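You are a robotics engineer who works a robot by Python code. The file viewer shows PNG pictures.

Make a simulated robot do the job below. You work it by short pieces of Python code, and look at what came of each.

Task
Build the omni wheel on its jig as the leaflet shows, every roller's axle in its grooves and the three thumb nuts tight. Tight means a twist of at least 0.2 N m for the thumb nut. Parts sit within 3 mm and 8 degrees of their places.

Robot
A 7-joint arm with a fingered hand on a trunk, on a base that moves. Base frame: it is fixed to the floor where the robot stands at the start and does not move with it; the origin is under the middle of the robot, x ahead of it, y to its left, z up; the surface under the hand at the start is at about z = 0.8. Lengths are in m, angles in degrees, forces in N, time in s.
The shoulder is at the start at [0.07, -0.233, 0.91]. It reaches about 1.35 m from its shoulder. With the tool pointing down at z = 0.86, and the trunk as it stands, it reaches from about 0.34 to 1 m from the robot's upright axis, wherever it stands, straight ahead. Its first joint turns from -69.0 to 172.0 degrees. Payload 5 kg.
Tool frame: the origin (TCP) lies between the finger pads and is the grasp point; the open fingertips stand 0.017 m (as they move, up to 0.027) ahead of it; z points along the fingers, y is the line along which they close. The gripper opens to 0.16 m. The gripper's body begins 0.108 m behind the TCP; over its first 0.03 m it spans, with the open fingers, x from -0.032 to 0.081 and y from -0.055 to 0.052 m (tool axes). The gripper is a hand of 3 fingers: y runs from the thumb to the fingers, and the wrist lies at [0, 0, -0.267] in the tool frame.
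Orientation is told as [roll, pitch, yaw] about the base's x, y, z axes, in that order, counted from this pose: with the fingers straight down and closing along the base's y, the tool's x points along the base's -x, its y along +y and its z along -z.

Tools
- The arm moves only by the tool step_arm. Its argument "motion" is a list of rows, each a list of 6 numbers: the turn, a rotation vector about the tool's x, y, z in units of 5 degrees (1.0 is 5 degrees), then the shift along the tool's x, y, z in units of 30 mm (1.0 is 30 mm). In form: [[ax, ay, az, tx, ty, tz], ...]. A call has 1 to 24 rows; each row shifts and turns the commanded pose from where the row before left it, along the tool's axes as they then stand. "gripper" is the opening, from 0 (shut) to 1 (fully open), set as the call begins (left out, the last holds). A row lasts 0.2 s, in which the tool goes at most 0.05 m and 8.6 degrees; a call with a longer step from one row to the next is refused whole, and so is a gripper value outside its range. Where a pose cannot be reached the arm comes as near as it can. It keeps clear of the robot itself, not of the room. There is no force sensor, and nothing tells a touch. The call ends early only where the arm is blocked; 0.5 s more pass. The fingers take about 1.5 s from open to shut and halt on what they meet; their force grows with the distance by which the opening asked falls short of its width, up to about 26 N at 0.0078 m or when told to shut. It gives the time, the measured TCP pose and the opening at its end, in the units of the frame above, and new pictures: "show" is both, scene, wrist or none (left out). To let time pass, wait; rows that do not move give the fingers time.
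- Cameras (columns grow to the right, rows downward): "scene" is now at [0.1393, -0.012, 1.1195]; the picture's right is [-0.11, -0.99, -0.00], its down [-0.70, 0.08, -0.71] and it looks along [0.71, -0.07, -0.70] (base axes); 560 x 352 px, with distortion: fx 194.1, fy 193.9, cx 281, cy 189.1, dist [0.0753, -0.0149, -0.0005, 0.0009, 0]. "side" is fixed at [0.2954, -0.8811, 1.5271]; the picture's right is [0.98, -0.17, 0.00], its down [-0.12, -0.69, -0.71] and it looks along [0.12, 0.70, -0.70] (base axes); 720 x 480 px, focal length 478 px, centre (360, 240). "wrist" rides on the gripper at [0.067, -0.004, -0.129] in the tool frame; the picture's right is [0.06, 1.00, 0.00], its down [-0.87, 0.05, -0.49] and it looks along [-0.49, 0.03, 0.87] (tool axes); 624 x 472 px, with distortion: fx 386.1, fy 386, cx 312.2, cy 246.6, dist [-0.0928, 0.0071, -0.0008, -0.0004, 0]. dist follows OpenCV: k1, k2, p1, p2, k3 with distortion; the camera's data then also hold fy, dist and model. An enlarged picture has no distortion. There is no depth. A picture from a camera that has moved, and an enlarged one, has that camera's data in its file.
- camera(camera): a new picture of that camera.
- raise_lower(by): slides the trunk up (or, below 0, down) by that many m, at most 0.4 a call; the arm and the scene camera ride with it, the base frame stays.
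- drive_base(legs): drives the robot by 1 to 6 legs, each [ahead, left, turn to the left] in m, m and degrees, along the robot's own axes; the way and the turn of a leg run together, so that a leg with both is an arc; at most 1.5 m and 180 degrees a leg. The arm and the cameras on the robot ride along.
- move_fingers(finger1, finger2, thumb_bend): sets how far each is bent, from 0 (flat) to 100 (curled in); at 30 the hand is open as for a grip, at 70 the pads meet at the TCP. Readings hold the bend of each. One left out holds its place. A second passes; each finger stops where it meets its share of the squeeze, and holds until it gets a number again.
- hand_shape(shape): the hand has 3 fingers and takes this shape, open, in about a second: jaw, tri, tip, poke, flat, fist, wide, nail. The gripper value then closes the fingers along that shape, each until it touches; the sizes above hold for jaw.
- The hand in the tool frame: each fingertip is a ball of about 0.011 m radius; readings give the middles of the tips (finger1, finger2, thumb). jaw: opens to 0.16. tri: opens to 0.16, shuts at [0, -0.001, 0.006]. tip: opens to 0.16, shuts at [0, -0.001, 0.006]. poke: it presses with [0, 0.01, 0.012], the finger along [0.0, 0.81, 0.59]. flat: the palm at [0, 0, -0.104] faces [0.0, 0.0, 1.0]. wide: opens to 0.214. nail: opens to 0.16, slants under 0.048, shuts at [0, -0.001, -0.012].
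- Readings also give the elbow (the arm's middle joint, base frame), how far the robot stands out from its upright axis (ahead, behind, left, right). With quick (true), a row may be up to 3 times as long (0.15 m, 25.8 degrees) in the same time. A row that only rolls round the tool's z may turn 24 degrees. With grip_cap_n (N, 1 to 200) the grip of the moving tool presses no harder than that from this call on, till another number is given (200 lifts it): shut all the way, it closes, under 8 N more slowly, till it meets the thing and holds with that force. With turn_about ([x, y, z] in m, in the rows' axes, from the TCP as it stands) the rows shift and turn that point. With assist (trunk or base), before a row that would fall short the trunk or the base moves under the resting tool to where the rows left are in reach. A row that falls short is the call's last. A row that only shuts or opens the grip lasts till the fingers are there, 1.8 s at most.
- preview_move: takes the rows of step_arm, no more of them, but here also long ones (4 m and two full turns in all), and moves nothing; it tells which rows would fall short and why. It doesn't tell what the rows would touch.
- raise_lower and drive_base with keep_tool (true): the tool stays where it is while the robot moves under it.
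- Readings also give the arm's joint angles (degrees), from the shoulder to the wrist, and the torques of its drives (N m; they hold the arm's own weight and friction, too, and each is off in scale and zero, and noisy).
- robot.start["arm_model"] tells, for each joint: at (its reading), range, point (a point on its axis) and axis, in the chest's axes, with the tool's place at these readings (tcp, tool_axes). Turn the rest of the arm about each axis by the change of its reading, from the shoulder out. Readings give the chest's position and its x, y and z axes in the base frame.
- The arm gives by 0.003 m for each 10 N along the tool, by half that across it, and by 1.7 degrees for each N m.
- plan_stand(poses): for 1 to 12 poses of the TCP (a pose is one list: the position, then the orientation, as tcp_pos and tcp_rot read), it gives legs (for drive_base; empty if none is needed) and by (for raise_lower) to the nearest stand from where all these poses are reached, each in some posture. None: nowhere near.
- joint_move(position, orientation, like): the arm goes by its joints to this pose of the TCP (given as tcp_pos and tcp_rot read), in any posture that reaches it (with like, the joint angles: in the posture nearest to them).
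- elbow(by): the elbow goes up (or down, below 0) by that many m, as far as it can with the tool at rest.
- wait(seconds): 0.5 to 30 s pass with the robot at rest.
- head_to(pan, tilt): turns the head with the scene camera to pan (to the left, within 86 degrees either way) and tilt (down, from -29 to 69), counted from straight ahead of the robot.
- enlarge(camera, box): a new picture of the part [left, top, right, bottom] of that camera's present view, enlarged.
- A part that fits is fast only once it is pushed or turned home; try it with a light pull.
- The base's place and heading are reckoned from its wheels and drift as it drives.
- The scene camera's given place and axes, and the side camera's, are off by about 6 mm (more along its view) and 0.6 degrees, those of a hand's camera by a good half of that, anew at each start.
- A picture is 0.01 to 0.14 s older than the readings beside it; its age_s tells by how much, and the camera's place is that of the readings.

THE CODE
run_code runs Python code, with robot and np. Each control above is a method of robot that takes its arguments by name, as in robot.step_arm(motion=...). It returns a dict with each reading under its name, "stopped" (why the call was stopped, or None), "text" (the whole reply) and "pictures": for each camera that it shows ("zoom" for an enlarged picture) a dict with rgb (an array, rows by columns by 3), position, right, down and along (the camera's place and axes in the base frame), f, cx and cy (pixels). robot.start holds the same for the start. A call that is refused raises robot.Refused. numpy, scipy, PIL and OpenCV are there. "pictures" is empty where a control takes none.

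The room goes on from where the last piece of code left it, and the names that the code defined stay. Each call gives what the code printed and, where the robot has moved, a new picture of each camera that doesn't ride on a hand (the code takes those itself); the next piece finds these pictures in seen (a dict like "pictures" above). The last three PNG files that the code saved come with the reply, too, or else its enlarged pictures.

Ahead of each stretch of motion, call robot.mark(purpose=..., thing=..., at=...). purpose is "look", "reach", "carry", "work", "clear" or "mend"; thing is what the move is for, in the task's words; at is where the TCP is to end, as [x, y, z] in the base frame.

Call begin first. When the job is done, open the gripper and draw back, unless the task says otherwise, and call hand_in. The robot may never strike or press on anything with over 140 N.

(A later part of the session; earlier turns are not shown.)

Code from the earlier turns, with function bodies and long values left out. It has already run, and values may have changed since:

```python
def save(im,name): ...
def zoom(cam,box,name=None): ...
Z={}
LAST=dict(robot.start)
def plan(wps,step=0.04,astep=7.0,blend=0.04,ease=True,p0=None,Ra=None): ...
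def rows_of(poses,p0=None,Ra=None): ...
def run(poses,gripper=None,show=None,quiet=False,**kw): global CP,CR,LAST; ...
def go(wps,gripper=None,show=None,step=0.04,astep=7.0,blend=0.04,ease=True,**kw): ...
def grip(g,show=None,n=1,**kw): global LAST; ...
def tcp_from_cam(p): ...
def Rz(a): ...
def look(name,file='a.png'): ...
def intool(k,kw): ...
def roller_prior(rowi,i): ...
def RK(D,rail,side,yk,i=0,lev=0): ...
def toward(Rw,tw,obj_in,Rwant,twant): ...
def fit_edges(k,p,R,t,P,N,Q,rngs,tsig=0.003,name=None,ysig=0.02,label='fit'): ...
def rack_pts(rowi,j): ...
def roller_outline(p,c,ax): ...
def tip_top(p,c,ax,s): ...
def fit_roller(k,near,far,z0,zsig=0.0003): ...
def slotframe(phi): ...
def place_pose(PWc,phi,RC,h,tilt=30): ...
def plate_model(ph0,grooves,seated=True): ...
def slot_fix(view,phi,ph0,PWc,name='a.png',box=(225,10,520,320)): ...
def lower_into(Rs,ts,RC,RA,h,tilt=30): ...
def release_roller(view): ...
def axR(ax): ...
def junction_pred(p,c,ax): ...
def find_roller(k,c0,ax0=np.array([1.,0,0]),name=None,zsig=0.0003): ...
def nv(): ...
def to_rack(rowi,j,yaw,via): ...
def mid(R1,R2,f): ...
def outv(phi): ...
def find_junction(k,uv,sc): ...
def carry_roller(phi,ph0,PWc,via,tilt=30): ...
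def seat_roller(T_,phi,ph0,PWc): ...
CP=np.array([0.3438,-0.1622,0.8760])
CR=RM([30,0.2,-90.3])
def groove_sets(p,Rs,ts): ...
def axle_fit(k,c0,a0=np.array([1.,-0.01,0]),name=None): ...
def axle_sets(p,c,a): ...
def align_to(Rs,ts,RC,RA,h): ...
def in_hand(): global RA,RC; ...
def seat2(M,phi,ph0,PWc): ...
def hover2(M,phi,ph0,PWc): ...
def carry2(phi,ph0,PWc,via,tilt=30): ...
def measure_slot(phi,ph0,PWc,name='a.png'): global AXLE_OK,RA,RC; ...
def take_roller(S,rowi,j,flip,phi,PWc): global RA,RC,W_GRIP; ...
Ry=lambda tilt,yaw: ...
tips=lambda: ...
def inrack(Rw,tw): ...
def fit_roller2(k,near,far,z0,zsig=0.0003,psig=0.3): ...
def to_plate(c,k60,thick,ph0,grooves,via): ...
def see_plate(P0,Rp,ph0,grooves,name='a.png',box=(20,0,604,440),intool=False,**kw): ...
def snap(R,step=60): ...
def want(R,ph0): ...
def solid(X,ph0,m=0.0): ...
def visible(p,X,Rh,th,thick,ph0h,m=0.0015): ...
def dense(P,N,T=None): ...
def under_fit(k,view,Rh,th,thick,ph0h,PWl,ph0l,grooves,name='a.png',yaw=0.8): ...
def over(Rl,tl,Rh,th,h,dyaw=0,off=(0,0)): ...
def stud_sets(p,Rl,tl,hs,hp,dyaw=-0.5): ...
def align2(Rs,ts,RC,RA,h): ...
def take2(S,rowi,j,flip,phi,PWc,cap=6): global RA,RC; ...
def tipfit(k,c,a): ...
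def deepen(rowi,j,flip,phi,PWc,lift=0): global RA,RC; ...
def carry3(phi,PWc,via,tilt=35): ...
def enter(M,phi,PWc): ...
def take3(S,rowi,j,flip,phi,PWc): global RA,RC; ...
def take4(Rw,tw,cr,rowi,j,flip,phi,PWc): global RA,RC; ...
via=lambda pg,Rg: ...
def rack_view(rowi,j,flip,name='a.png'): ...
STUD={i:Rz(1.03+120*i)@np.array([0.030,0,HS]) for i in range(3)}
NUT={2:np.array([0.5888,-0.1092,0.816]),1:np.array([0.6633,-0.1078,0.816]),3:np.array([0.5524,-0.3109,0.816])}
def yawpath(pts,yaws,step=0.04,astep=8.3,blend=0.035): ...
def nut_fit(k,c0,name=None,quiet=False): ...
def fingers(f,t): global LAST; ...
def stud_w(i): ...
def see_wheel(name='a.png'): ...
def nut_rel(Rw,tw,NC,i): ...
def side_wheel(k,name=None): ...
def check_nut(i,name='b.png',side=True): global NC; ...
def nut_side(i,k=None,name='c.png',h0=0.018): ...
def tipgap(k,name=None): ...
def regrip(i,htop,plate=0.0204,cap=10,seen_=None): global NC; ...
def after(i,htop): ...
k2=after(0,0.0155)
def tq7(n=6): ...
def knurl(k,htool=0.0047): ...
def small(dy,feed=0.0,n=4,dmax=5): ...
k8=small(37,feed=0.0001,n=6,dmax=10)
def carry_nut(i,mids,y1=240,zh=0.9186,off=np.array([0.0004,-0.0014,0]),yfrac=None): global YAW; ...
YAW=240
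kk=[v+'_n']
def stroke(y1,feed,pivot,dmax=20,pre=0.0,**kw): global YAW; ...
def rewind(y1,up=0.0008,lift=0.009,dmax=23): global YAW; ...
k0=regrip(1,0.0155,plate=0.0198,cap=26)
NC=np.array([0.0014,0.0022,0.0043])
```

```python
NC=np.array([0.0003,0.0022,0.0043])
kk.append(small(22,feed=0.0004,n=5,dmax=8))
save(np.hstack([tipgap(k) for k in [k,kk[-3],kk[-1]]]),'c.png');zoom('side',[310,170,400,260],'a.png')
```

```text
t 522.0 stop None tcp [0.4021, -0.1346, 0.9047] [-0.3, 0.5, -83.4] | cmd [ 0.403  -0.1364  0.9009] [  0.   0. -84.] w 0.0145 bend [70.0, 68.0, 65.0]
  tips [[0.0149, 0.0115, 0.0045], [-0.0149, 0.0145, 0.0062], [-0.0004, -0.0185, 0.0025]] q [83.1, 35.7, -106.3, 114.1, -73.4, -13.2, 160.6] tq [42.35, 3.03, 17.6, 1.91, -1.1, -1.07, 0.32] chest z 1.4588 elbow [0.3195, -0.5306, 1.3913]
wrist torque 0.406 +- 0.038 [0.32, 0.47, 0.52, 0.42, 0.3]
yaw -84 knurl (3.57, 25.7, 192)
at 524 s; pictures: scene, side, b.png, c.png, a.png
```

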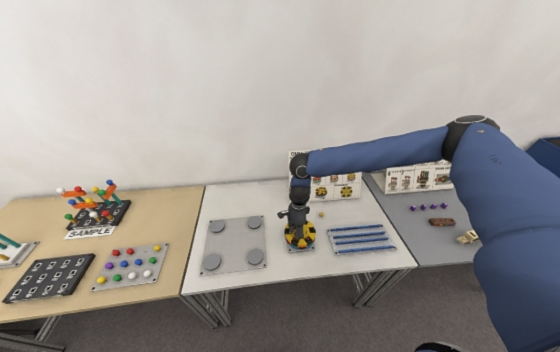

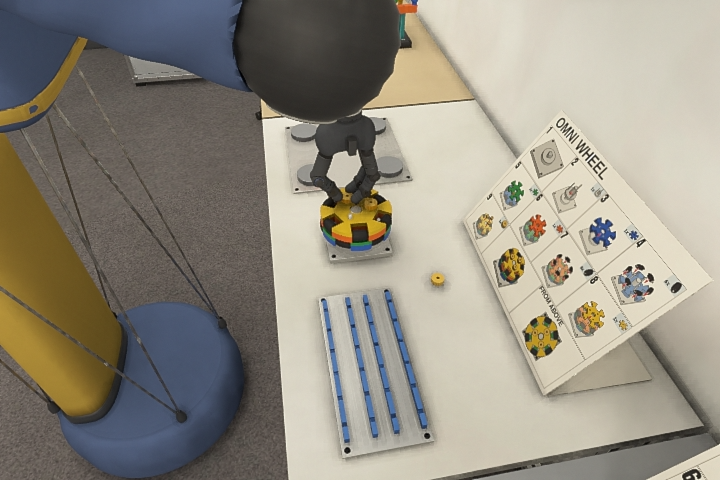

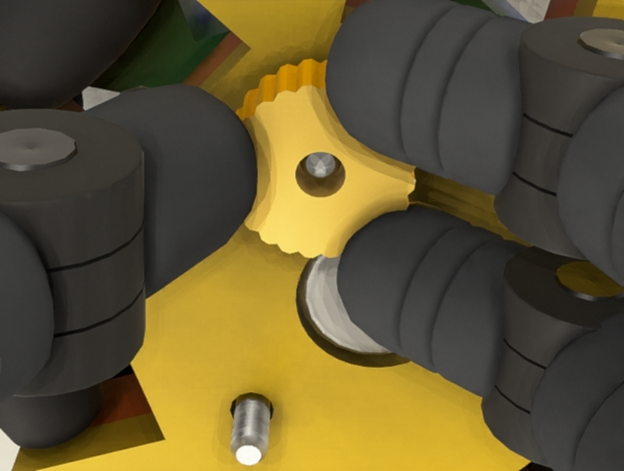

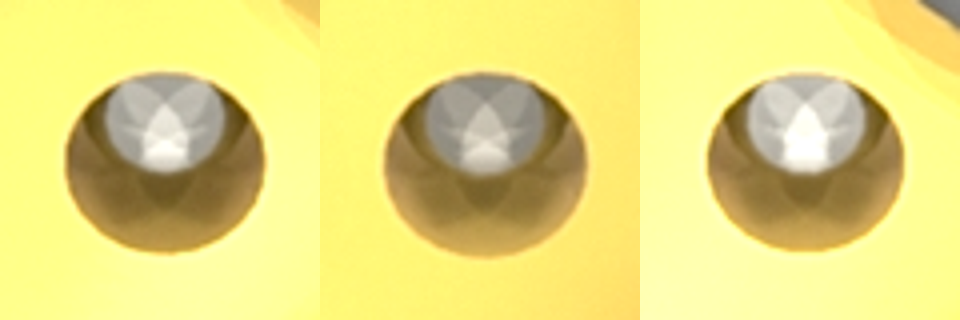

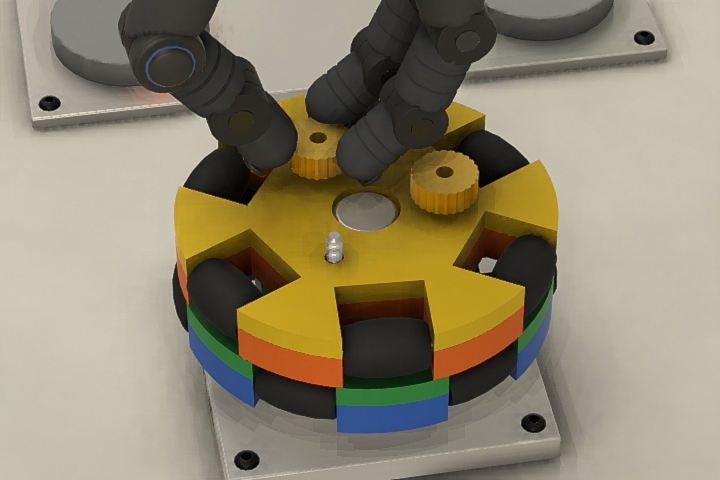

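```python
n3=NUT[3];hov=np.array([n3[0],n3[1],0.8485])+[0.001,-0.002,0]
robot.mark(purpose='clear',thing='second thumb nut',at=[float(CP[0]),float(CP[1]),0.92])
run([(CP+[0,0,0.004],CR),(CP+[0,0,0.016],CR)],gripper=0.16,grip_cap_n=10)
robot.mark(purpose='reach',thing='third thumb nut',at=[float(n3[0]),float(n3[1]),0.819])
w=yawpath([CP+[0,0,0.03],np.array([0.52,-0.275,0.94]),hov+[0,0,0.03],hov],[-80,45,80,80])
ps=plan(w,step=0.035,astep=19,blend=0.025);print(len(ps));print(robot.preview_move(motion=rows_of(ps[:24]))['text'])
run(ps,gripper=0.038/0.16,quick=True);YAW=80
v=nv();look(v,None);Z[v+'_n']=zoom('wrist',[230,110,390,270]);tp,tR=tcp_from_cam(Z[v])
c0=tR.T@(n3-tp);print(c0);c,rh,m=nut_fit(v+'_n',c0,'b.png');print('world',tp+tR@c,'tp',tp)
zoom('side',[310,170,400,260],'a.png')
```

```text
t 525.0 stop None tcp [0.4023, -0.136, 0.9191] [-0.1, 0.3, -84.1] | cmd [ 0.403  -0.1364  0.9169] [  0.   0. -84.] w 0.024 bend [65.0, 64.0, 64.0]
  tips [[0.0154, 0.0196, 0.0046], [-0.0157, 0.0227, 0.007], [0.0006, -0.0227, 0.0046]] q [85.6, 35.6, -108.0, 115.1, -72.6, -11.8, 162.2] tq [45.26, -0.92, 20.45, 3.23, 0.02, -0.35, -0.03] chest z 1.4607 elbow [0.3239, -0.531, 1.4106]
12
every row is in reach
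fingertips at the last pose, as now bent (base frame): [[0.529, -0.324, 0.844], [0.532, -0.294, 0.842], [0.575, -0.317, 0.845]]
t 527.9 stop None tcp [0.5525, -0.3126, 0.8504] [0.1, -0.2, 80.2] | cmd [ 0.5534 -0.3129  0.8485] [ 0.  0. 80.] w 0.0378 bend [61.0, 60.0, 60.0]
  tips [[0.0146, 0.0293, 0.0068], [-0.0149, 0.03, 0.0068], [0.0005, -0.031, 0.0048]] q [92.1, 39.1, -125.5, 92.4, -55.7, 0.2, -27.4] tq [48.25, 0.4, 18.8, -0.17, -0.13, -0.32, 0.16] chest z 1.4605 elbow [0.3049, -0.5648, 1.4531]
[-0.0015 -0.0013  0.0343]
nut [-0.0025 -0.0013  0.0343] hole r 0.00335 inl 47 contrast 130
world [ 0.5526 -0.3099  0.816 ] tp [ 0.5511 -0.3123  0.8503]
at 528 s; pictures: scene, side, b.png, a.png
```

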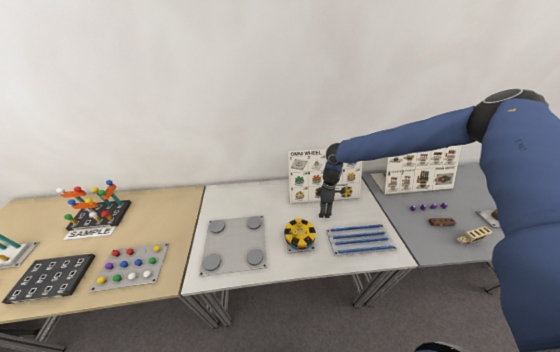

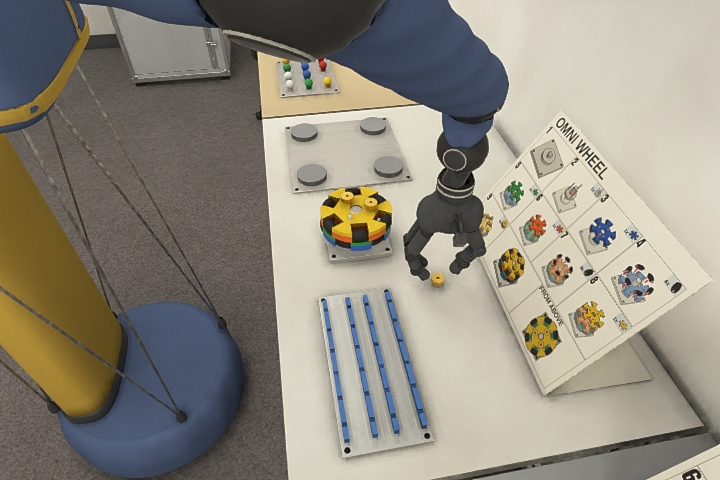

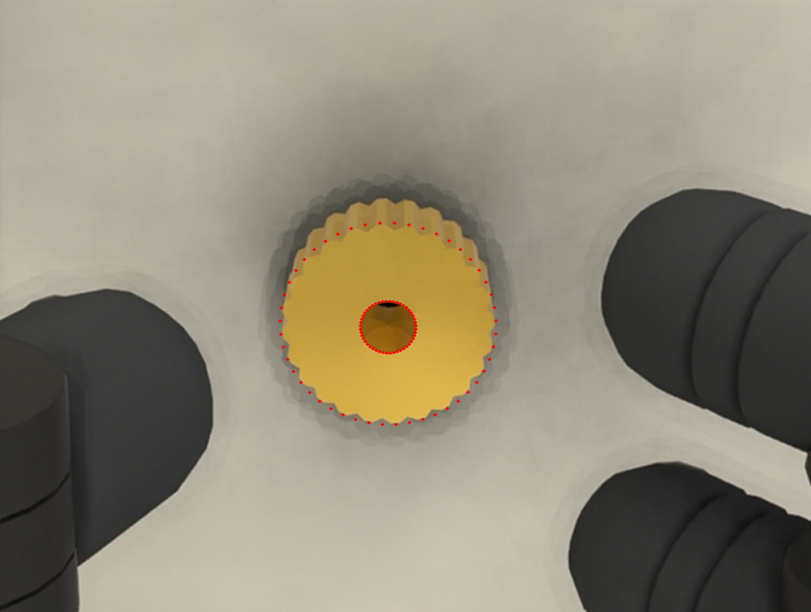

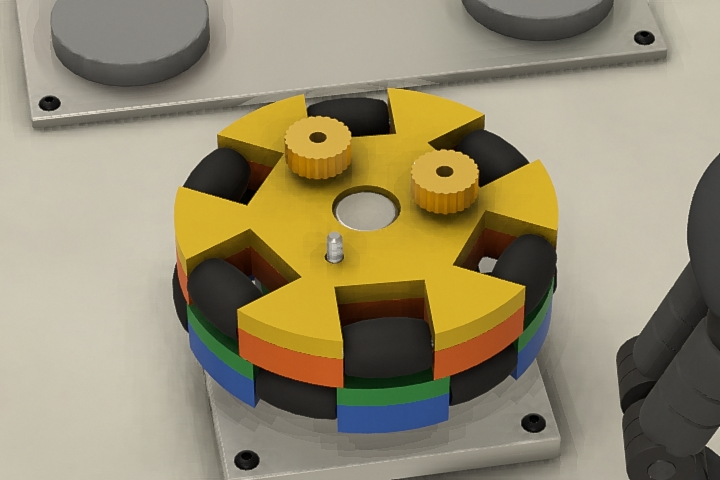

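```python
p=CP+CR@np.array([-0.002,-0.0018,0.0308]);print(p)
go([(p+[0,0,0.014],CR),(p,CR)],step=0.012,blend=0.01)
v=nv();look(v,None);Z[v+'_n']=zoom('wrist',[230,160,390,320]);tp,tR=tcp_from_cam(Z[v])
c0=np.array([0,0.001,tp[2]-0.816]);c,rh,m=nut_fit(v+'_n',c0,'a.png');print('world',tp+tR@c,'tp',tp)
if abs(c[0]-0.0005)<0.002 and abs(c[1])<0.003 and 0.0015<c0[2]<0.0052:
    grip(0,grip_cap_n=10);grip(0)
    v=nv();Z[v+'_n']=zoom('wrist',[230,160,390,320]);NC,rh,m=nut_fit(v+'_n',np.array([0.0005,0.002,0.0033]),'b.png')
zoom('side',[405,250,475,300],'c.png')
```

```text
[ 0.5555 -0.3112  0.8177]
t 529.1 stop None tcp [0.5548, -0.3115, 0.8199] [0.2, -0.4, 80.1] | cmd [ 0.5555 -0.3112  0.8177] [ 0.  0. 80.] w 0.0377 bend [61.0, 60.0, 60.0]
  tips [[0.0146, 0.0293, 0.0068], [-0.0149, 0.03, 0.0068], [0.0005, -0.031, 0.0048]] q [87.3, 39.0, -121.9, 89.4, -56.3, -1.9, -29.6] tq [50.34, 0.37, 18.13, 1.36, -0.05, 0.01, 0.06] chest z 1.4624 elbow [0.3057, -0.5629, 1.4222]
nut [0.0001 0.0011 0.0025] hole r 0.00334 inl 48 contrast 141
world [ 0.5522 -0.3108  0.816 ] tp [ 0.5533 -0.311   0.8185]
t 530.9 stop None tcp [0.5553, -0.3112, 0.8183] [0.1, -0.3, 80.1] | cmd [ 0.5555 -0.3112  0.8177] [ 0.  0. 80.] w 0.0135 bend [67.0, 68.0, 66.0]
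  tips [[0.0147, 0.0169, 0.0061], [-0.0148, 0.0145, 0.0062], [0.0005, -0.0192, 0.0038]] q [87.3, 39.0, -121.9, 89.4, -56.3, -1.9, -29.6] tq [49.14, 0.76, 17.53, 1.1, -0.12, -0.25, -0.09] chest z 1.4621 elbow [0.3051, -0.5641, 1.4222]
t 531.2 stop None tcp [0.5553, -0.3112, 0.8183] [0.1, -0.3, 80.1] | cmd [ 0.5555 -0.3112  0.8177] [ 0.  0. 80.] w 0.0136 bend [67.0, 68.0, 66.0]
  tips [[0.0147, 0.0169, 0.0061], [-0.0148, 0.0145, 0.0062], [0.0005, -0.0192, 0.0038]] q [87.3, 39.0, -121.9, 89.4, -56.2, -1.9, -29.6] tq [49.02, 1.47, 19.05, 0.12, -0.08, -0.5, -0.04] chest z 1.4622 elbow [0.3051, -0.5641, 1.4222]
nut [0.0002 0.0026 0.0033] hole r 0.00338 inl 48 contrast 134
at 531 s; pictures: scene, side, a.png, b.png, c.png
```

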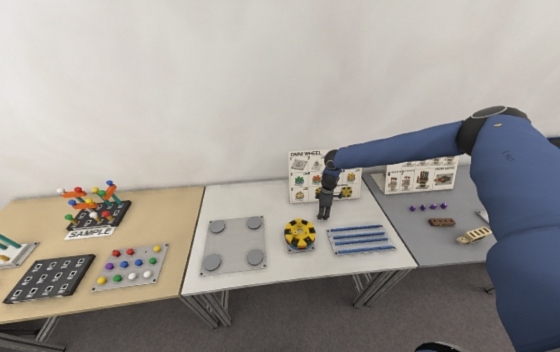

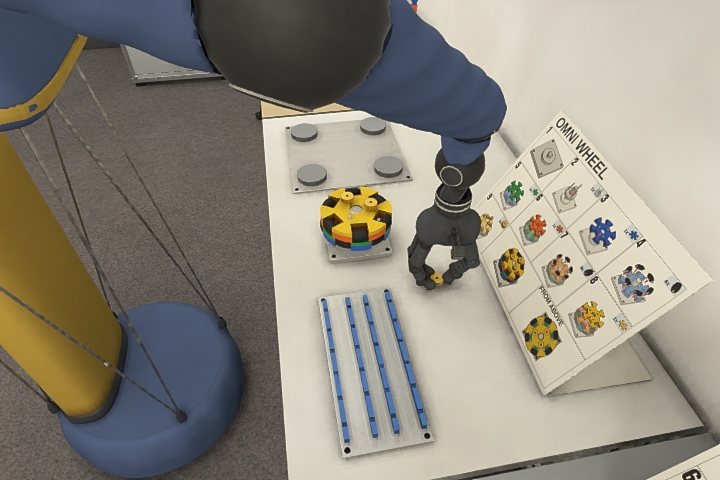

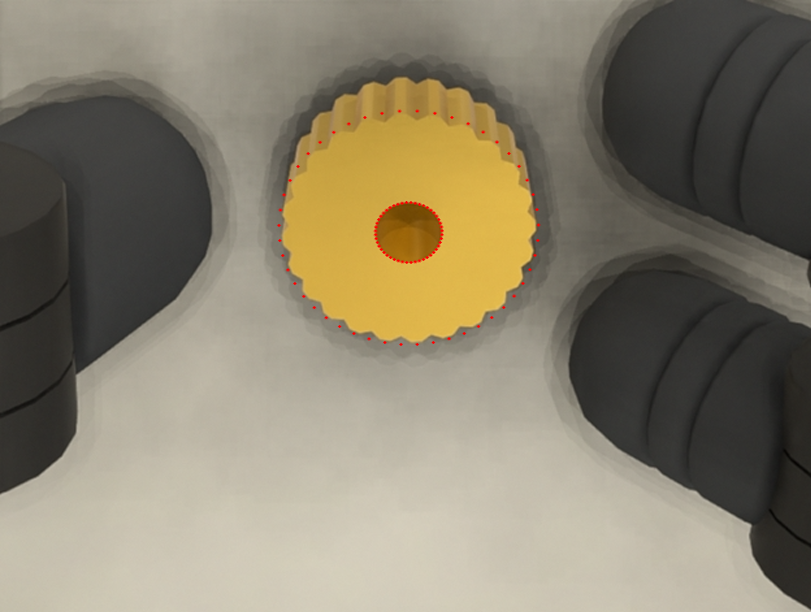

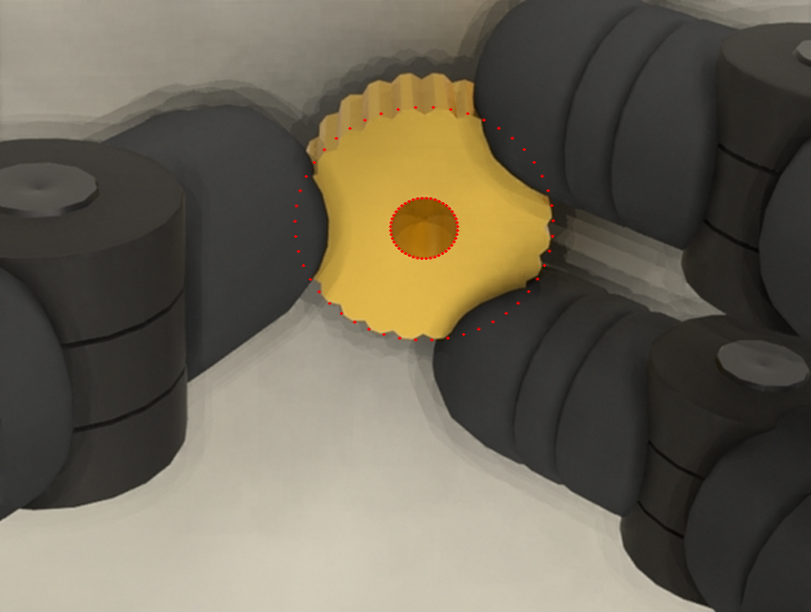

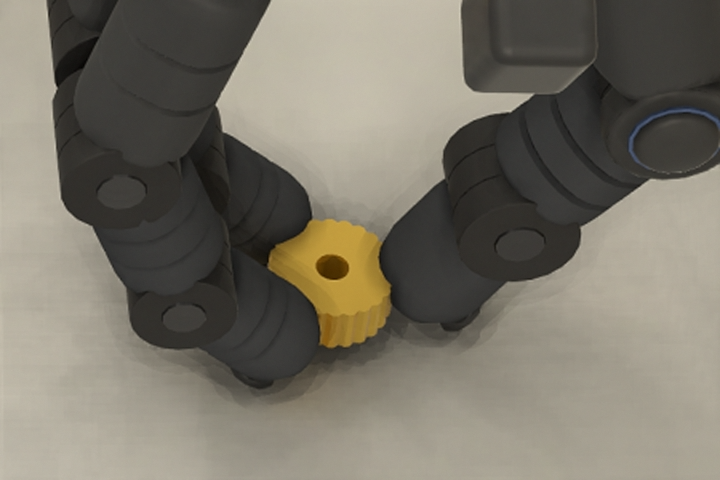

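```python
w,pe=carry_nut(2,[[0.535,-0.295,0.925],[0.45,-0.22,0.955]],y1=236,yfrac=[0.3,0.8],off=np.array([0.0008,-0.0014,0]))
ps=plan(w,step=0.03,astep=19,blend=0.02);print(len(ps),pe)
r=robot.preview_move(motion=rows_of(ps[:24]));print(r['text'])
assert 'every row is in reach' in r['text']
robot.mark(purpose='carry',thing='third thumb nut',at=[float(x) for x in pe])
run(ps,quick=True);YAW=236
print(LAST["joints allow a turn about the tool's z of"])
v,Rw,tw,d=check_nut(2,'b.png',side=False)
zoom('side',[310,160,400,250],'a.png')
```

```text
12 [ 0.4008 -0.1865  0.9186]
every row is in reach
fingertips at the last pose, as now bent (base frame): [[0.423, -0.183, 0.914], [0.404, -0.207, 0.914], [0.384, -0.176, 0.916]]
t 534.1 stop None tcp [0.4007, -0.1859, 0.9191] [0.0, 0.2, -124.1] | cmd [ 0.4008 -0.1865  0.9186] [   0.    0. -124.] w 0.0132 bend [67.0, 68.0, 66.0]
  tips [[0.0146, 0.0167, 0.0068], [-0.0148, 0.0145, 0.0062], [0.0005, -0.0192, 0.0038]] q [99.3, 34.7, -128.5, 117.3, -56.9, -7.9, -158.1] tq [45.98, -2.2, 17.27, 2.69, -0.22, -0.37, -0.03] chest z 1.464 elbow [0.3251, -0.529, 1.5174]
[330.0, -10.0]
wheel n 88 inl 81 mad 0.24 t [0.0292 0.001  0.0356] rot [-0.11  0.04  0.15]
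wheel world [ 0.4176 -0.1614  0.8846] [-0.1075  0.0411 -3.0549]
nut [0.0003 0.0028 0.0033] hole r 0.00338 inl 48 contrast 175
nut mouth over the stud tip [0.001  0.0005 0.007 ] tool z in wheel [ 0.0019  0.0017 -1.    ]
at 534 s; pictures: scene, side, b.png, a.png
```

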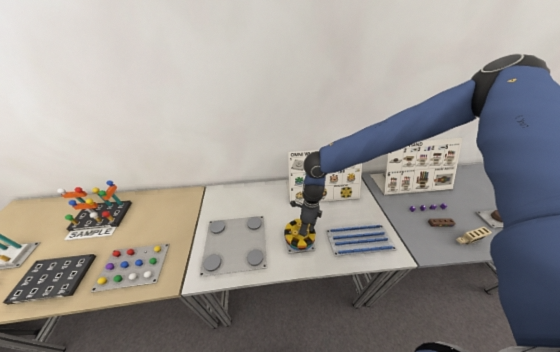

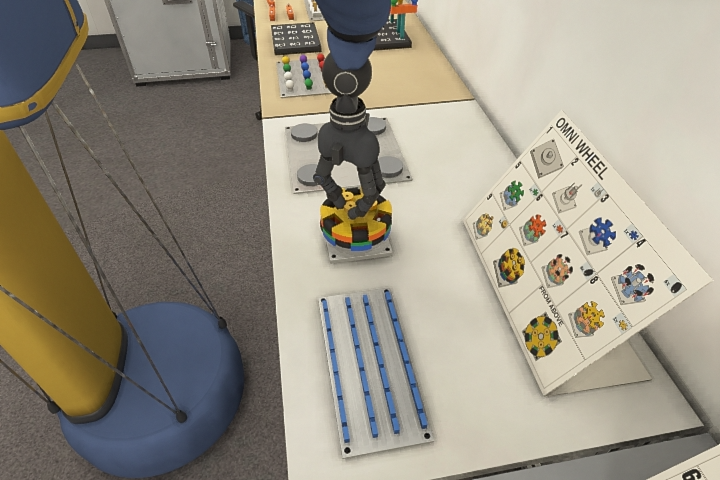

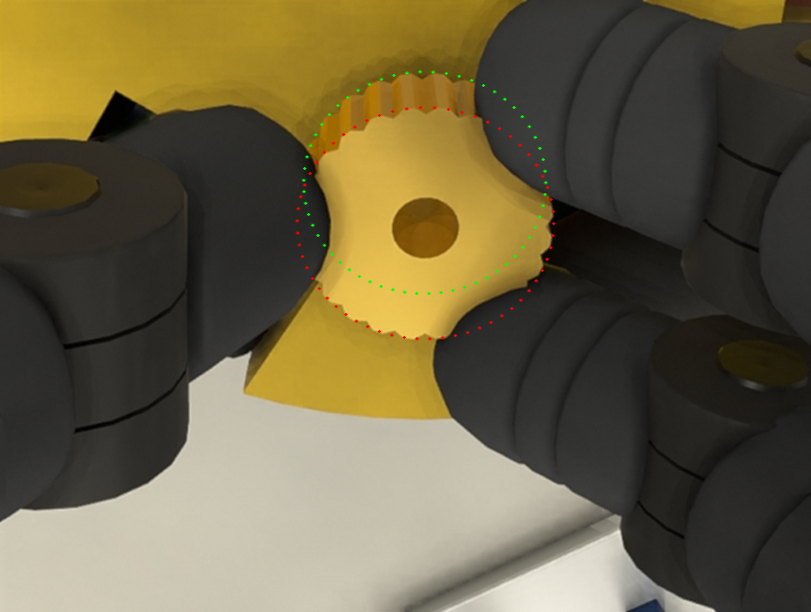

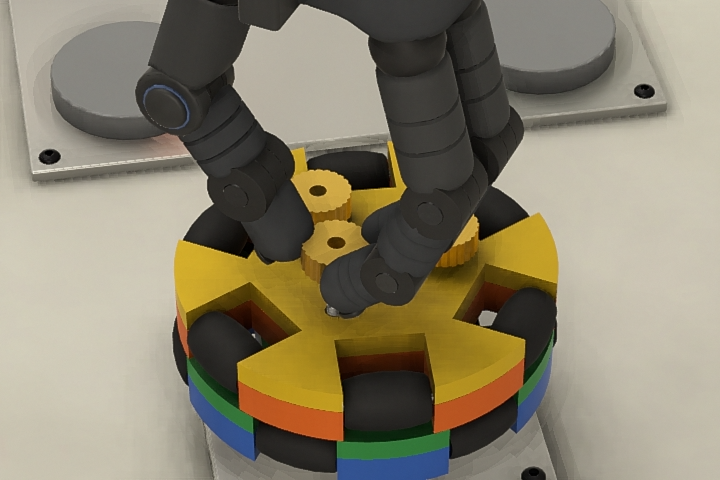

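```python
p=CP+np.array([-0.001,-0.0004,-0.004]);pe=p-[0,0,0.0098]
robot.mark(purpose='carry',thing='third thumb nut',at=[float(x) for x in pe])
go([(p,CR),(pe,CR)],step=0.005,blend=0.002)
v,Rw,tw,d=check_nut(2,'b.png',side=False);print('plate',(tw+Rw@np.r_[STUD[2][:2],0])[2])
zoom('side',[310,160,400,250],'a.png');save(tipgap(v+'_n'),'c.png');k2nd=kk[-1];kk=[v+'_n']
```

```text
t 535.2 stop None tcp [0.3983, -0.1858, 0.9058] [0.1, -0.1, -124.2] | cmd [ 0.3998 -0.1869  0.9048] [   0.    0. -124.] w 0.012 bend [68.0, 69.0, 67.0]
  tips [[0.0155, 0.0148, 0.0057], [-0.0146, 0.0131, 0.006], [0.0002, -0.0172, 0.0044]] q [98.1, 34.5, -128.8, 116.6, -56.3, -8.8, -158.6] tq [45.71, -0.51, 17.21, 2.5, -0.24, -0.09, -0.13] chest z 1.4639 elbow [0.3275, -0.5281, 1.5103]
wheel n 78 inl 72 mad 0.2 t [0.0306 0.0019 0.0219] rot [-0.08  0.06  0.09]
wheel world [ 0.4178 -0.162   0.8828] [-0.0764  0.0567 -3.1068]
nut [0.0001 0.0029 0.0033] hole r 0.00339 inl 47 contrast 221
nut mouth over the stud tip [-0.0003 -0.0004 -0.0068] tool z in wheel [ 0.0007  0.002  -1.    ]
plate 0.021834034192523766
at 535 s; pictures: scene, side, b.png, a.png, c.png
```

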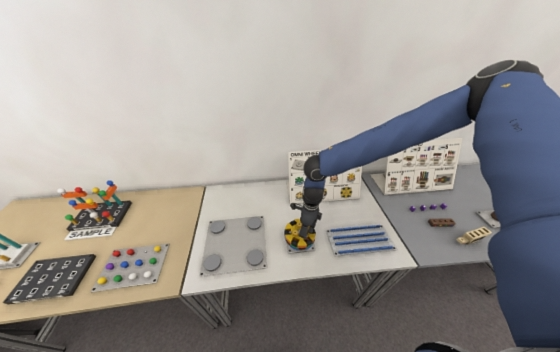

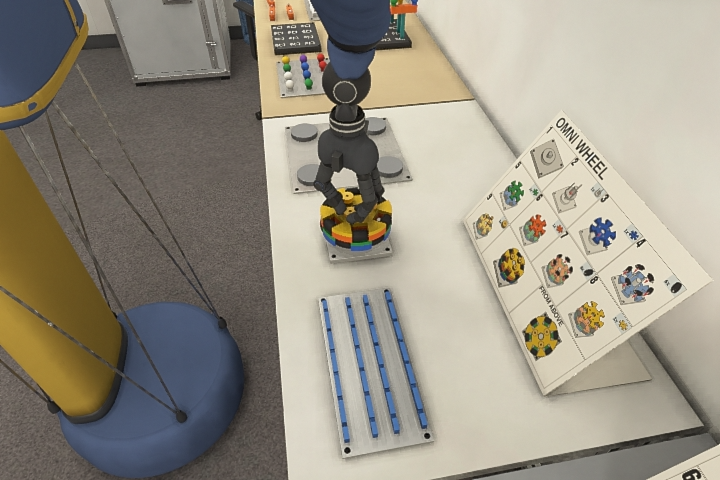

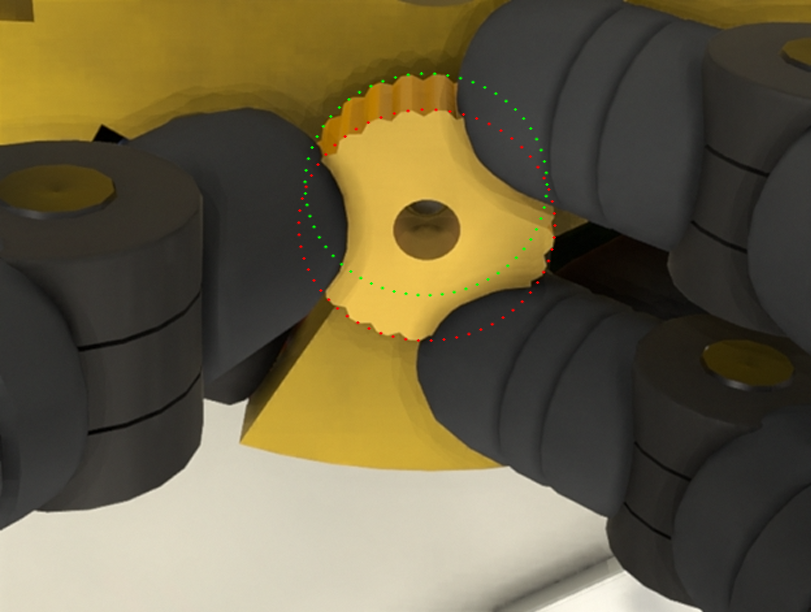

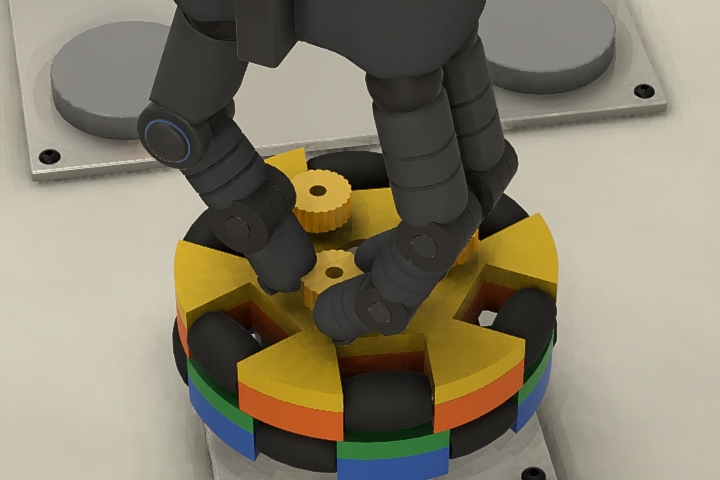

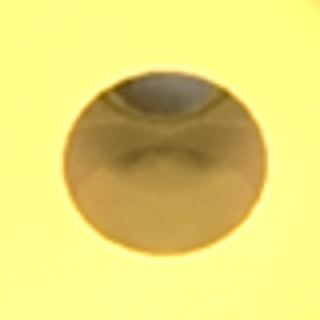

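```python
robot.mark(purpose='work',thing='third thumb nut',at=[0.402,-0.188,0.902])
r=stroke(-92,0.0008,NC,pre=0.0012)
print(LAST["joints allow a turn about the tool's z of"])
kk.append(after(2,0.0182))
save(np.hstack([tipgap(k) for k in kk]),'c.png')
```

```text
t 539.2 stop None tcp [0.3988, -0.1882, 0.9053] [0.3, 0.3, -92.0] | cmd [ 0.3994 -0.1884  0.9028] [  0.   0. -92.] w 0.0107 bend [68.0, 68.0, 67.0]
  tips [[0.0153, 0.015, 0.0075], [-0.0154, 0.0144, 0.0059], [0.0002, -0.0172, 0.0044]] q [83.1, 41.4, -106.3, 116.0, -73.0, -14.3, 165.2] tq [44.05, 1.67, 17.43, 5.87, -0.31, 0.07, -0.1] chest z 1.4588 elbow [0.2895, -0.5776, 1.395]
[10.0, -340.0]
wheel n 86 inl 84 mad 0.27 t [0.0263 0.0182 0.0216] rot [-0.06  0.04  1.15]
wheel world [ 0.4174 -0.1621  0.8837] [-0.0603  0.0377 -2.0482]
nut [0.0002 0.0035 0.0032] hole r 0.00339 inl 48 contrast 224
plate 0.0214 stud [0.0002 0.0037 0.0111]
at 539 s; pictures: scene, side, b.png, a.png, c.png
```

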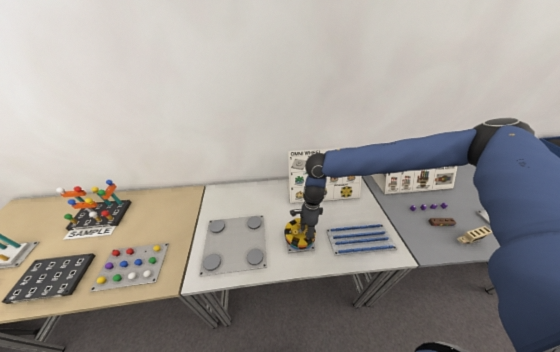

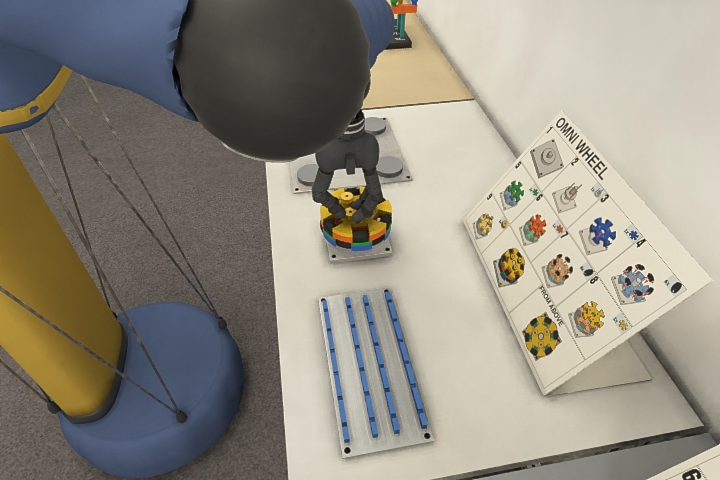

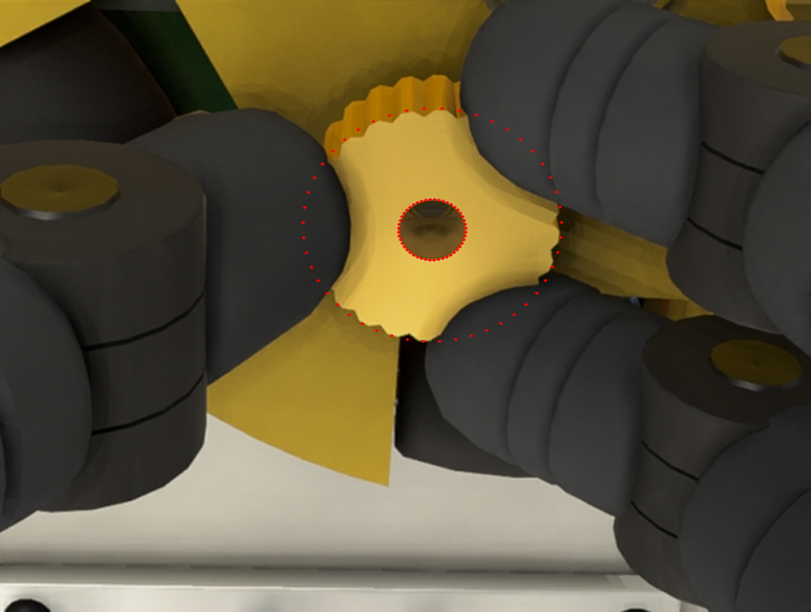

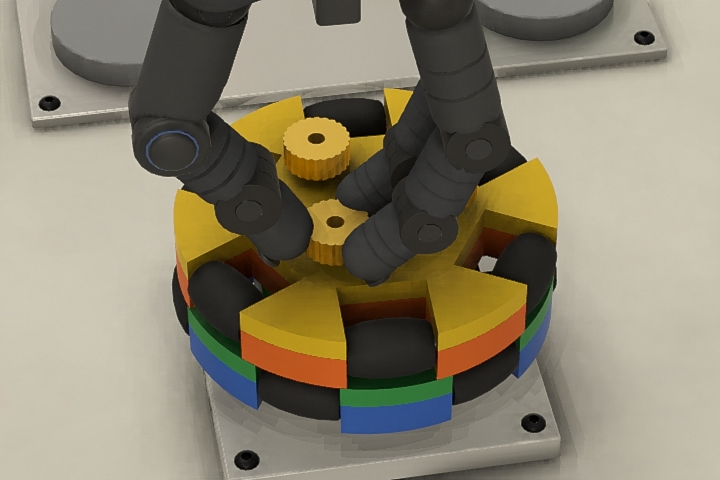

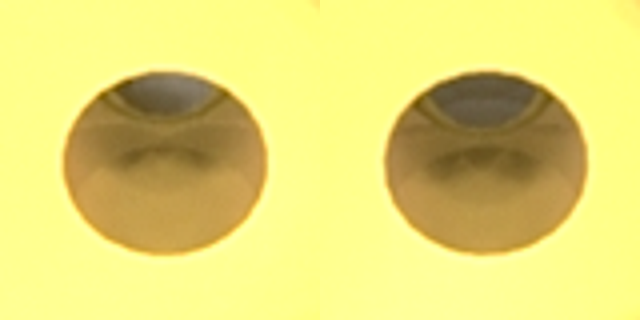

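```python
rewind(242,up=0.0002)
k0=regrip(2,0.0181,plate=0.0213)
stroke(-92,0.0009,NC)
kk.append(after(2,0.0172))
rewind(242,up=0.0006)
k0=regrip(2,0.0172,plate=0.0208)
stroke(-92,0.0008,NC)
kk.append(after(2,0.0163))
save(np.hstack([tipgap(k) for k in kk[-3:]]),'c.png')
```

```text
t 543.6 stop None tcp [0.4004, -0.1878, 0.906] [-0.2, 0.1, -117.9] | cmd [ 0.4012 -0.1884  0.903 ] [   0.    0. -118.] w 0.0267 bend [63.0, 63.0, 63.0]
  tips [[0.0155, 0.0236, 0.0064], [-0.0161, 0.0236, 0.0061], [0.0, -0.0252, 0.0051]] q [99.3, 34.1, -130.2, 116.7, -55.1, -7.9, -164.7] tq [45.49, -1.67, 16.37, 3.11, 0.01, -0.35, -0.09] chest z 1.4606 elbow [0.3258, -0.5236, 1.5126]
wheel n 78 inl 73 mad 0.21 t [0.0309 0.004  0.0216] rot [-0.08  0.02  1.19]
wheel world [ 0.4176 -0.1622  0.8847] [-0.0812  0.0248 -2.0117]
stud in tool [0.0009 0.0023 0.0112] plate 0.0215
t 545.5 stop None tcp [0.4009, -0.1889, 0.905] [-0.2, 0.1, -118.0] | cmd [ 0.4014 -0.188   0.9028] [   0.    0. -118.] w 0.0154 bend [67.0, 68.0, 65.0]
  tips [[0.015, 0.0167, 0.007], [-0.0148, 0.0138, 0.0063], [0.0004, -0.0213, 0.0041]] q [99.3, 34.1, -130.2, 116.7, -55.1, -7.9, -164.6] tq [45.99, -2.34, 19.32, 2.51, 0.63, -0.08, -0.22] chest z 1.4606 elbow [0.3258, -0.5236, 1.5126]
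wheel n 76 inl 69 mad 0.23 t [0.0308 0.0032 0.0214] rot [-0.09  0.02  1.19]
wheel world [ 0.4178 -0.1623  0.8832] [-0.0868  0.0254 -2.0093]
nut [0.0006 0.0015 0.0032] hole r 0.00339 inl 48 contrast 243
plate 0.0213 stud [0.0009 0.0016 0.011 ]
t 549.5 stop None tcp [0.4012, -0.1882, 0.9039] [0.1, 0.4, -92.2] | cmd [ 0.4015 -0.1887  0.9019] [  0.   0. -92.] w 0.0161 bend [68.0, 68.0, 65.0]
  tips [[0.0159, 0.0152, 0.0057], [-0.0148, 0.0138, 0.0063], [0.0012, -0.0204, 0.0044]] q [83.3, 41.2, -106.9, 115.4, -72.5, -13.7, 164.9] tq [43.03, 2.93, 18.78, 4.14, -0.41, -0.33, 0.07] chest z 1.4595 elbow [0.2885, -0.5785, 1.3977]
wheel n 85 inl 84 mad 0.27 t [0.0261 0.0162 0.0202] rot [-0.09  0.01  1.63]
wheel world [ 0.4174 -0.1623  0.8832] [-0.0851  0.0128 -1.5727]
nut [-0.0003  0.0017  0.0028] hole r 0.00339 inl 48 contrast 240
plate 0.02 stud [-0.0003  0.002   0.0097]
t 553.7 stop None tcp [0.4009, -0.1882, 0.9044] [-0.2, 0.0, -118.0] | cmd [ 0.4019 -0.1881  0.9025] [   0.    0. -118.] w 0.025 bend [64.0, 64.0, 64.0]
  tips [[0.0146, 0.0218, 0.0059], [-0.0148, 0.023, 0.007], [0.0008, -0.0237, 0.0051]] q [100.1, 33.6, -131.3, 116.7, -54.2, -7.6, -164.5] tq [45.28, -2.02, 17.86, 3.21, 0.01, -0.56, -0.02] chest z 1.4593 elbow [0.3283, -0.5253, 1.5192]
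wheel n 78 inl 74 mad 0.22 t [0.0307 0.0033 0.0205] rot [-0.14 -0.01  1.49]
wheel world [ 0.4171 -0.162   0.8828] [-0.1353 -0.0116 -1.7059]
stud in tool [0.0007 0.0019 0.0101] plate 0.0204
t 555.4 stop None tcp [0.4, -0.1878, 0.9047] [-0.2, 0.0, -118.1] | cmd [ 0.402  -0.1878  0.9029] [   0.    0. -118.] w 0.0154 bend [66.0, 68.0, 66.0]
  tips [[0.0149, 0.0181, 0.0058], [-0.0152, 0.0144, 0.0062], [0.0, -0.0204, 0.0058]] q [100.1, 33.7, -131.3, 116.8, -54.2, -7.6, -164.4] tq [47.39, -3.02, 17.79, 1.03, 0.03, -0.81, -0.29] chest z 1.4593 elbow [0.3274, -0.5195, 1.5216]
wheel n 77 inl 71 mad 0.23 t [0.0309 0.0034 0.0208] rot [-0.12 -0.02  1.52]
wheel world [ 0.4171 -0.1621  0.8827] [-0.1184 -0.0167 -1.6771]
nut [0.0007 0.0018 0.0035] hole r 0.00339 inl 48 contrast 226
plate 0.0207 stud [0.001  0.002  0.0104]
t 559.4 stop None tcp [0.4004, -0.1882, 0.9037] [-0.1, 0.3, -92.0] | cmd [ 0.4021 -0.1887  0.9021] [  0.   0. -92.] w 0.0166 bend [67.0, 68.0, 65.0]
  tips [[0.0147, 0.0158, 0.005], [-0.0152, 0.0144, 0.0062], [0.0, -0.0197, 0.0038]] q [81.1, 41.5, -104.1, 115.0, -74.4, -14.6, 164.2] tq [46.3, 3.83, 21.07, 3.74, 0.06, -0.82, -0.16] chest z 1.4629 elbow [0.2881, -0.5795, 1.3864]
wheel n 86 inl 84 mad 0.21 t [0.0267 0.0167 0.0202] rot [-0.05 -0.02  2.28]
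wheel world [ 0.4179 -0.1607  0.8843] [-0.0493 -0.0215 -0.9194]
nut [0.0002 0.0024 0.0037] hole r 0.00339 inl 48 contrast 232
plate 0.02 stud [0.0003 0.0027 0.0097]
at 559 s; pictures: scene, side, b.png, a.png, c.png
```

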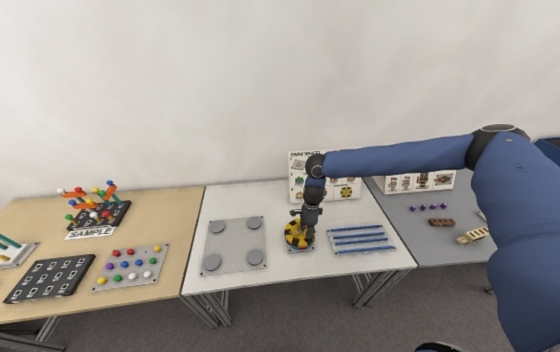

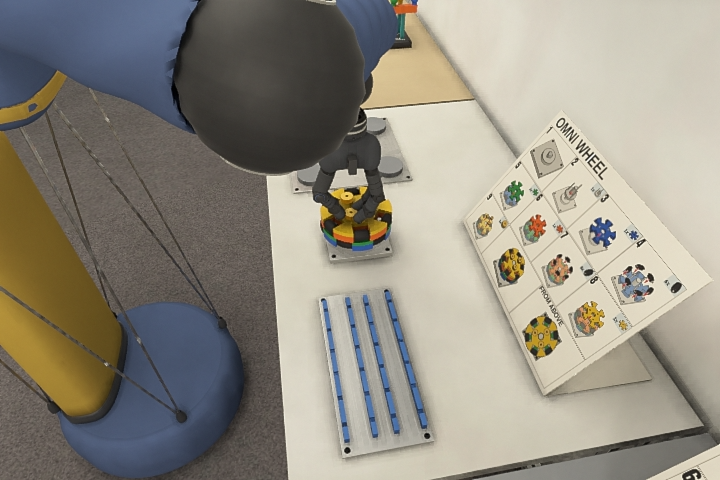

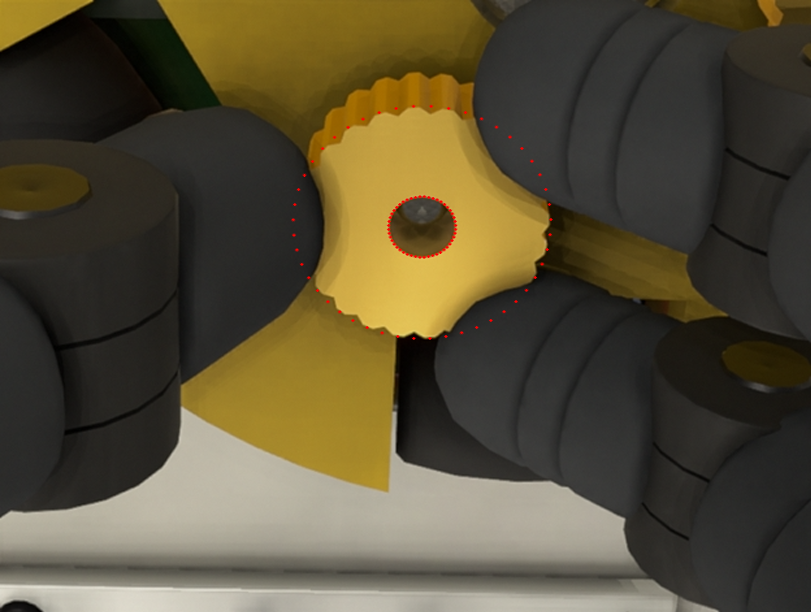

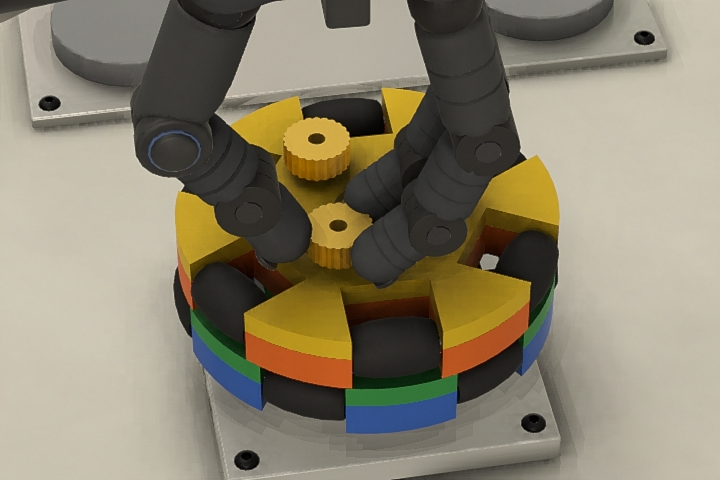

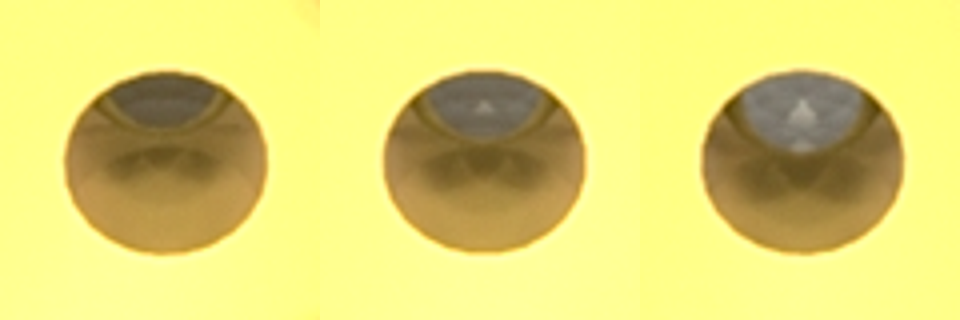

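```python
rewind(242,up=0.0003)
k0=regrip(2,0.0163,plate=0.0203)
stroke(-93,0.0007,NC)
kk.append(after(2,0.0155))
rewind(243,up=0.0002)
k0=regrip(2,0.0155,plate=0.0197,cap=26)
print(knurl(k0))
stroke(-47,0.0008,NC,dmax=18)
tq7(5)
kk.append(after(2,0.015));print(knurl(kk[-1]))
save(np.hstack([tipgap(k) for k in [kk[-2],kk[-1],k2nd]]),'c.png')
```

```text
t 563.6 stop None tcp [0.4018, -0.1873, 0.9047] [-0.3, -0.1, -118.0] | cmd [ 0.4028 -0.1881  0.9024] [   0.    0. -118.] w 0.0262 bend [64.0, 64.0, 63.0]
  tips [[0.0145, 0.0224, 0.0063], [-0.015, 0.0233, 0.0059], [-0.0002, -0.023, 0.0052]] q [98.8, 34.5, -129.2, 116.6, -56.0, -7.9, -164.9] tq [45.88, -2.08, 18.36, 2.29, 0.14, -0.25, -0.06] chest z 1.4579 elbow [0.327, -0.5262, 1.509]
wheel n 80 inl 73 mad 0.21 t [0.0304 0.0034 0.0213] rot [-0.06 -0.    2.29]
wheel world [ 0.4169 -0.1615  0.8831] [-0.0564 -0.0007 -0.9054]
stud in tool [0.0004 0.0023 0.0109] plate 0.0212
t 564.9 stop None tcp [0.4003, -0.1879, 0.9033] [-0.3, 0.0, -118.1] | cmd [ 0.4028 -0.188   0.9015] [   0.    0. -118.] w 0.017 bend [66.0, 67.0, 65.0]
  tips [[0.0155, 0.0185, 0.0066], [-0.0147, 0.0159, 0.0058], [-0.0003, -0.0196, 0.0055]] q [98.7, 34.5, -129.2, 116.5, -55.9, -7.9, -164.9] tq [45.06, -1.14, 16.88, 2.81, 0.0, -0.65, 0.04] chest z 1.4579 elbow [0.328, -0.529, 1.5087]
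wheel n 77 inl 69 mad 0.18 t [0.0305 0.0034 0.0205] rot [-0.08 -0.02  2.22]
wheel world [ 0.4186 -0.1631  0.8826] [-0.0804 -0.0161 -0.9767]
nut [0.0003 0.0022 0.0041] hole r 0.00339 inl 48 contrast 240
plate 0.0204 stud [0.0006 0.0024 0.0101]
t 569.0 stop None tcp [0.4019, -0.1882, 0.9033] [0.0, 0.2, -92.9] | cmd [ 0.4027 -0.189   0.9008] [  0.   0. -93.] w 0.015 bend [67.0, 68.0, 66.0]
  tips [[0.0155, 0.0185, 0.0066], [-0.0146, 0.0148, 0.0057], [-0.0003, -0.0196, 0.0055]] q [82.0, 41.4, -105.6, 114.9, -73.2, -14.4, 165.2] tq [43.98, 3.11, 18.89, 5.03, 0.2, -0.4, -0.02] chest z 1.4648 elbow [0.2858, -0.5765, 1.3923]
wheel n 85 inl 83 mad 0.27 t [0.0273 0.0159 0.0199] rot [-0.01 -0.02  2.72]
wheel world [ 0.4184 -0.1621  0.8832] [-0.0113 -0.0225 -0.4751]
nut [0.0005 0.0023 0.0043] hole r 0.00339 inl 48 contrast 254
plate 0.0198 stud [0.0005 0.0025 0.0095]
t 573.1 stop None tcp [0.4032, -0.1881, 0.9045] [-0.2, 0.2, -116.8] | cmd [ 0.4038 -0.1888  0.901 ] [   0.    0. -117.] w 0.0264 bend [64.0, 64.0, 63.0]
  tips [[0.0145, 0.0228, 0.0061], [-0.0151, 0.0229, 0.0057], [0.0004, -0.025, 0.005]] q [99.4, 34.1, -130.3, 116.5, -54.9, -7.9, -166.2] tq [43.81, -2.66, 18.33, 1.92, 0.02, -0.54, -0.07] chest z 1.4598 elbow [0.3271, -0.524, 1.5161]
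wheel n 80 inl 74 mad 0.22 t [0.0304 0.0021 0.0212] rot [-0.04  0.02  2.64]
wheel world [ 0.417  -0.1622  0.8838] [-0.0425  0.0202 -0.5567]
stud in tool [0.0005 0.0006 0.0108] plate 0.0211
t 574.5 stop None tcp [0.4034, -0.1883, 0.9026] [-0.1, 0.2, -116.9] | cmd [ 0.4039 -0.1888  0.8996] [   0.    0. -117.] w 0.0143 bend [69.0, 69.0, 65.0]
  tips [[0.0145, 0.0145, 0.006], [-0.0146, 0.0128, 0.0062], [0.0003, -0.0204, 0.0032]] q [99.2, 34.1, -130.3, 116.4, -54.8, -8.1, -166.1] tq [45.08, -1.76, 17.61, 2.2, -0.04, -0.24, -0.13] chest z 1.4597 elbow [0.3273, -0.5235, 1.5157]
wheel n 76 inl 69 mad 0.18 t [0.0304 0.0021 0.019 ] rot [-0.06 -0.03  2.69]
wheel world [ 0.4184 -0.1623  0.8841] [-0.0625 -0.0303 -0.5076]
nut [0.0002 0.0005 0.0033] hole r 0.00339 inl 48 contrast 256
plate 0.0188 stud [0.0004 0.0007 0.0085]
(0.92, 28.4, 278)
t 578.6 stop None tcp [0.4012, -0.189, 0.9022] [-0.1, 0.3, -46.5] | cmd [ 0.4042 -0.1894  0.8988] [  0.   0. -47.] w 0.0131 bend [69.0, 69.0, 65.0]
  tips [[0.015, 0.0127, 0.0061], [-0.0152, 0.0137, 0.0058], [0.0005, -0.0203, 0.0042]] q [83.5, 40.8, -107.9, 114.7, -71.8, -13.5, 119.0] tq [47.41, 4.57, 20.23, 2.47, -0.88, -1.28, 0.34] chest z 1.4639 elbow [0.2931, -0.5741, 1.4022]
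wrist torque 0.402 +- 0.034 [0.34, 0.29, 0.46, 0.43, 0.49]
wheel n 98 inl 93 mad 0.22 t [0.0071 0.0302 0.0185] rot [ 0.24  0.18 -0.13]
wheel world [ 0.4179 -0.1625  0.8842] [ 0.2401  0.1795 -3.3342]
nut [-0.0002  0.0011  0.0036] hole r 0.00337 inl 48 contrast 251
plate 0.0186 stud [-0.0002  0.0011  0.0083]
(5.43, 37.3, 241)
at 581 s; pictures: scene, side, b.png, a.png, c.png
```

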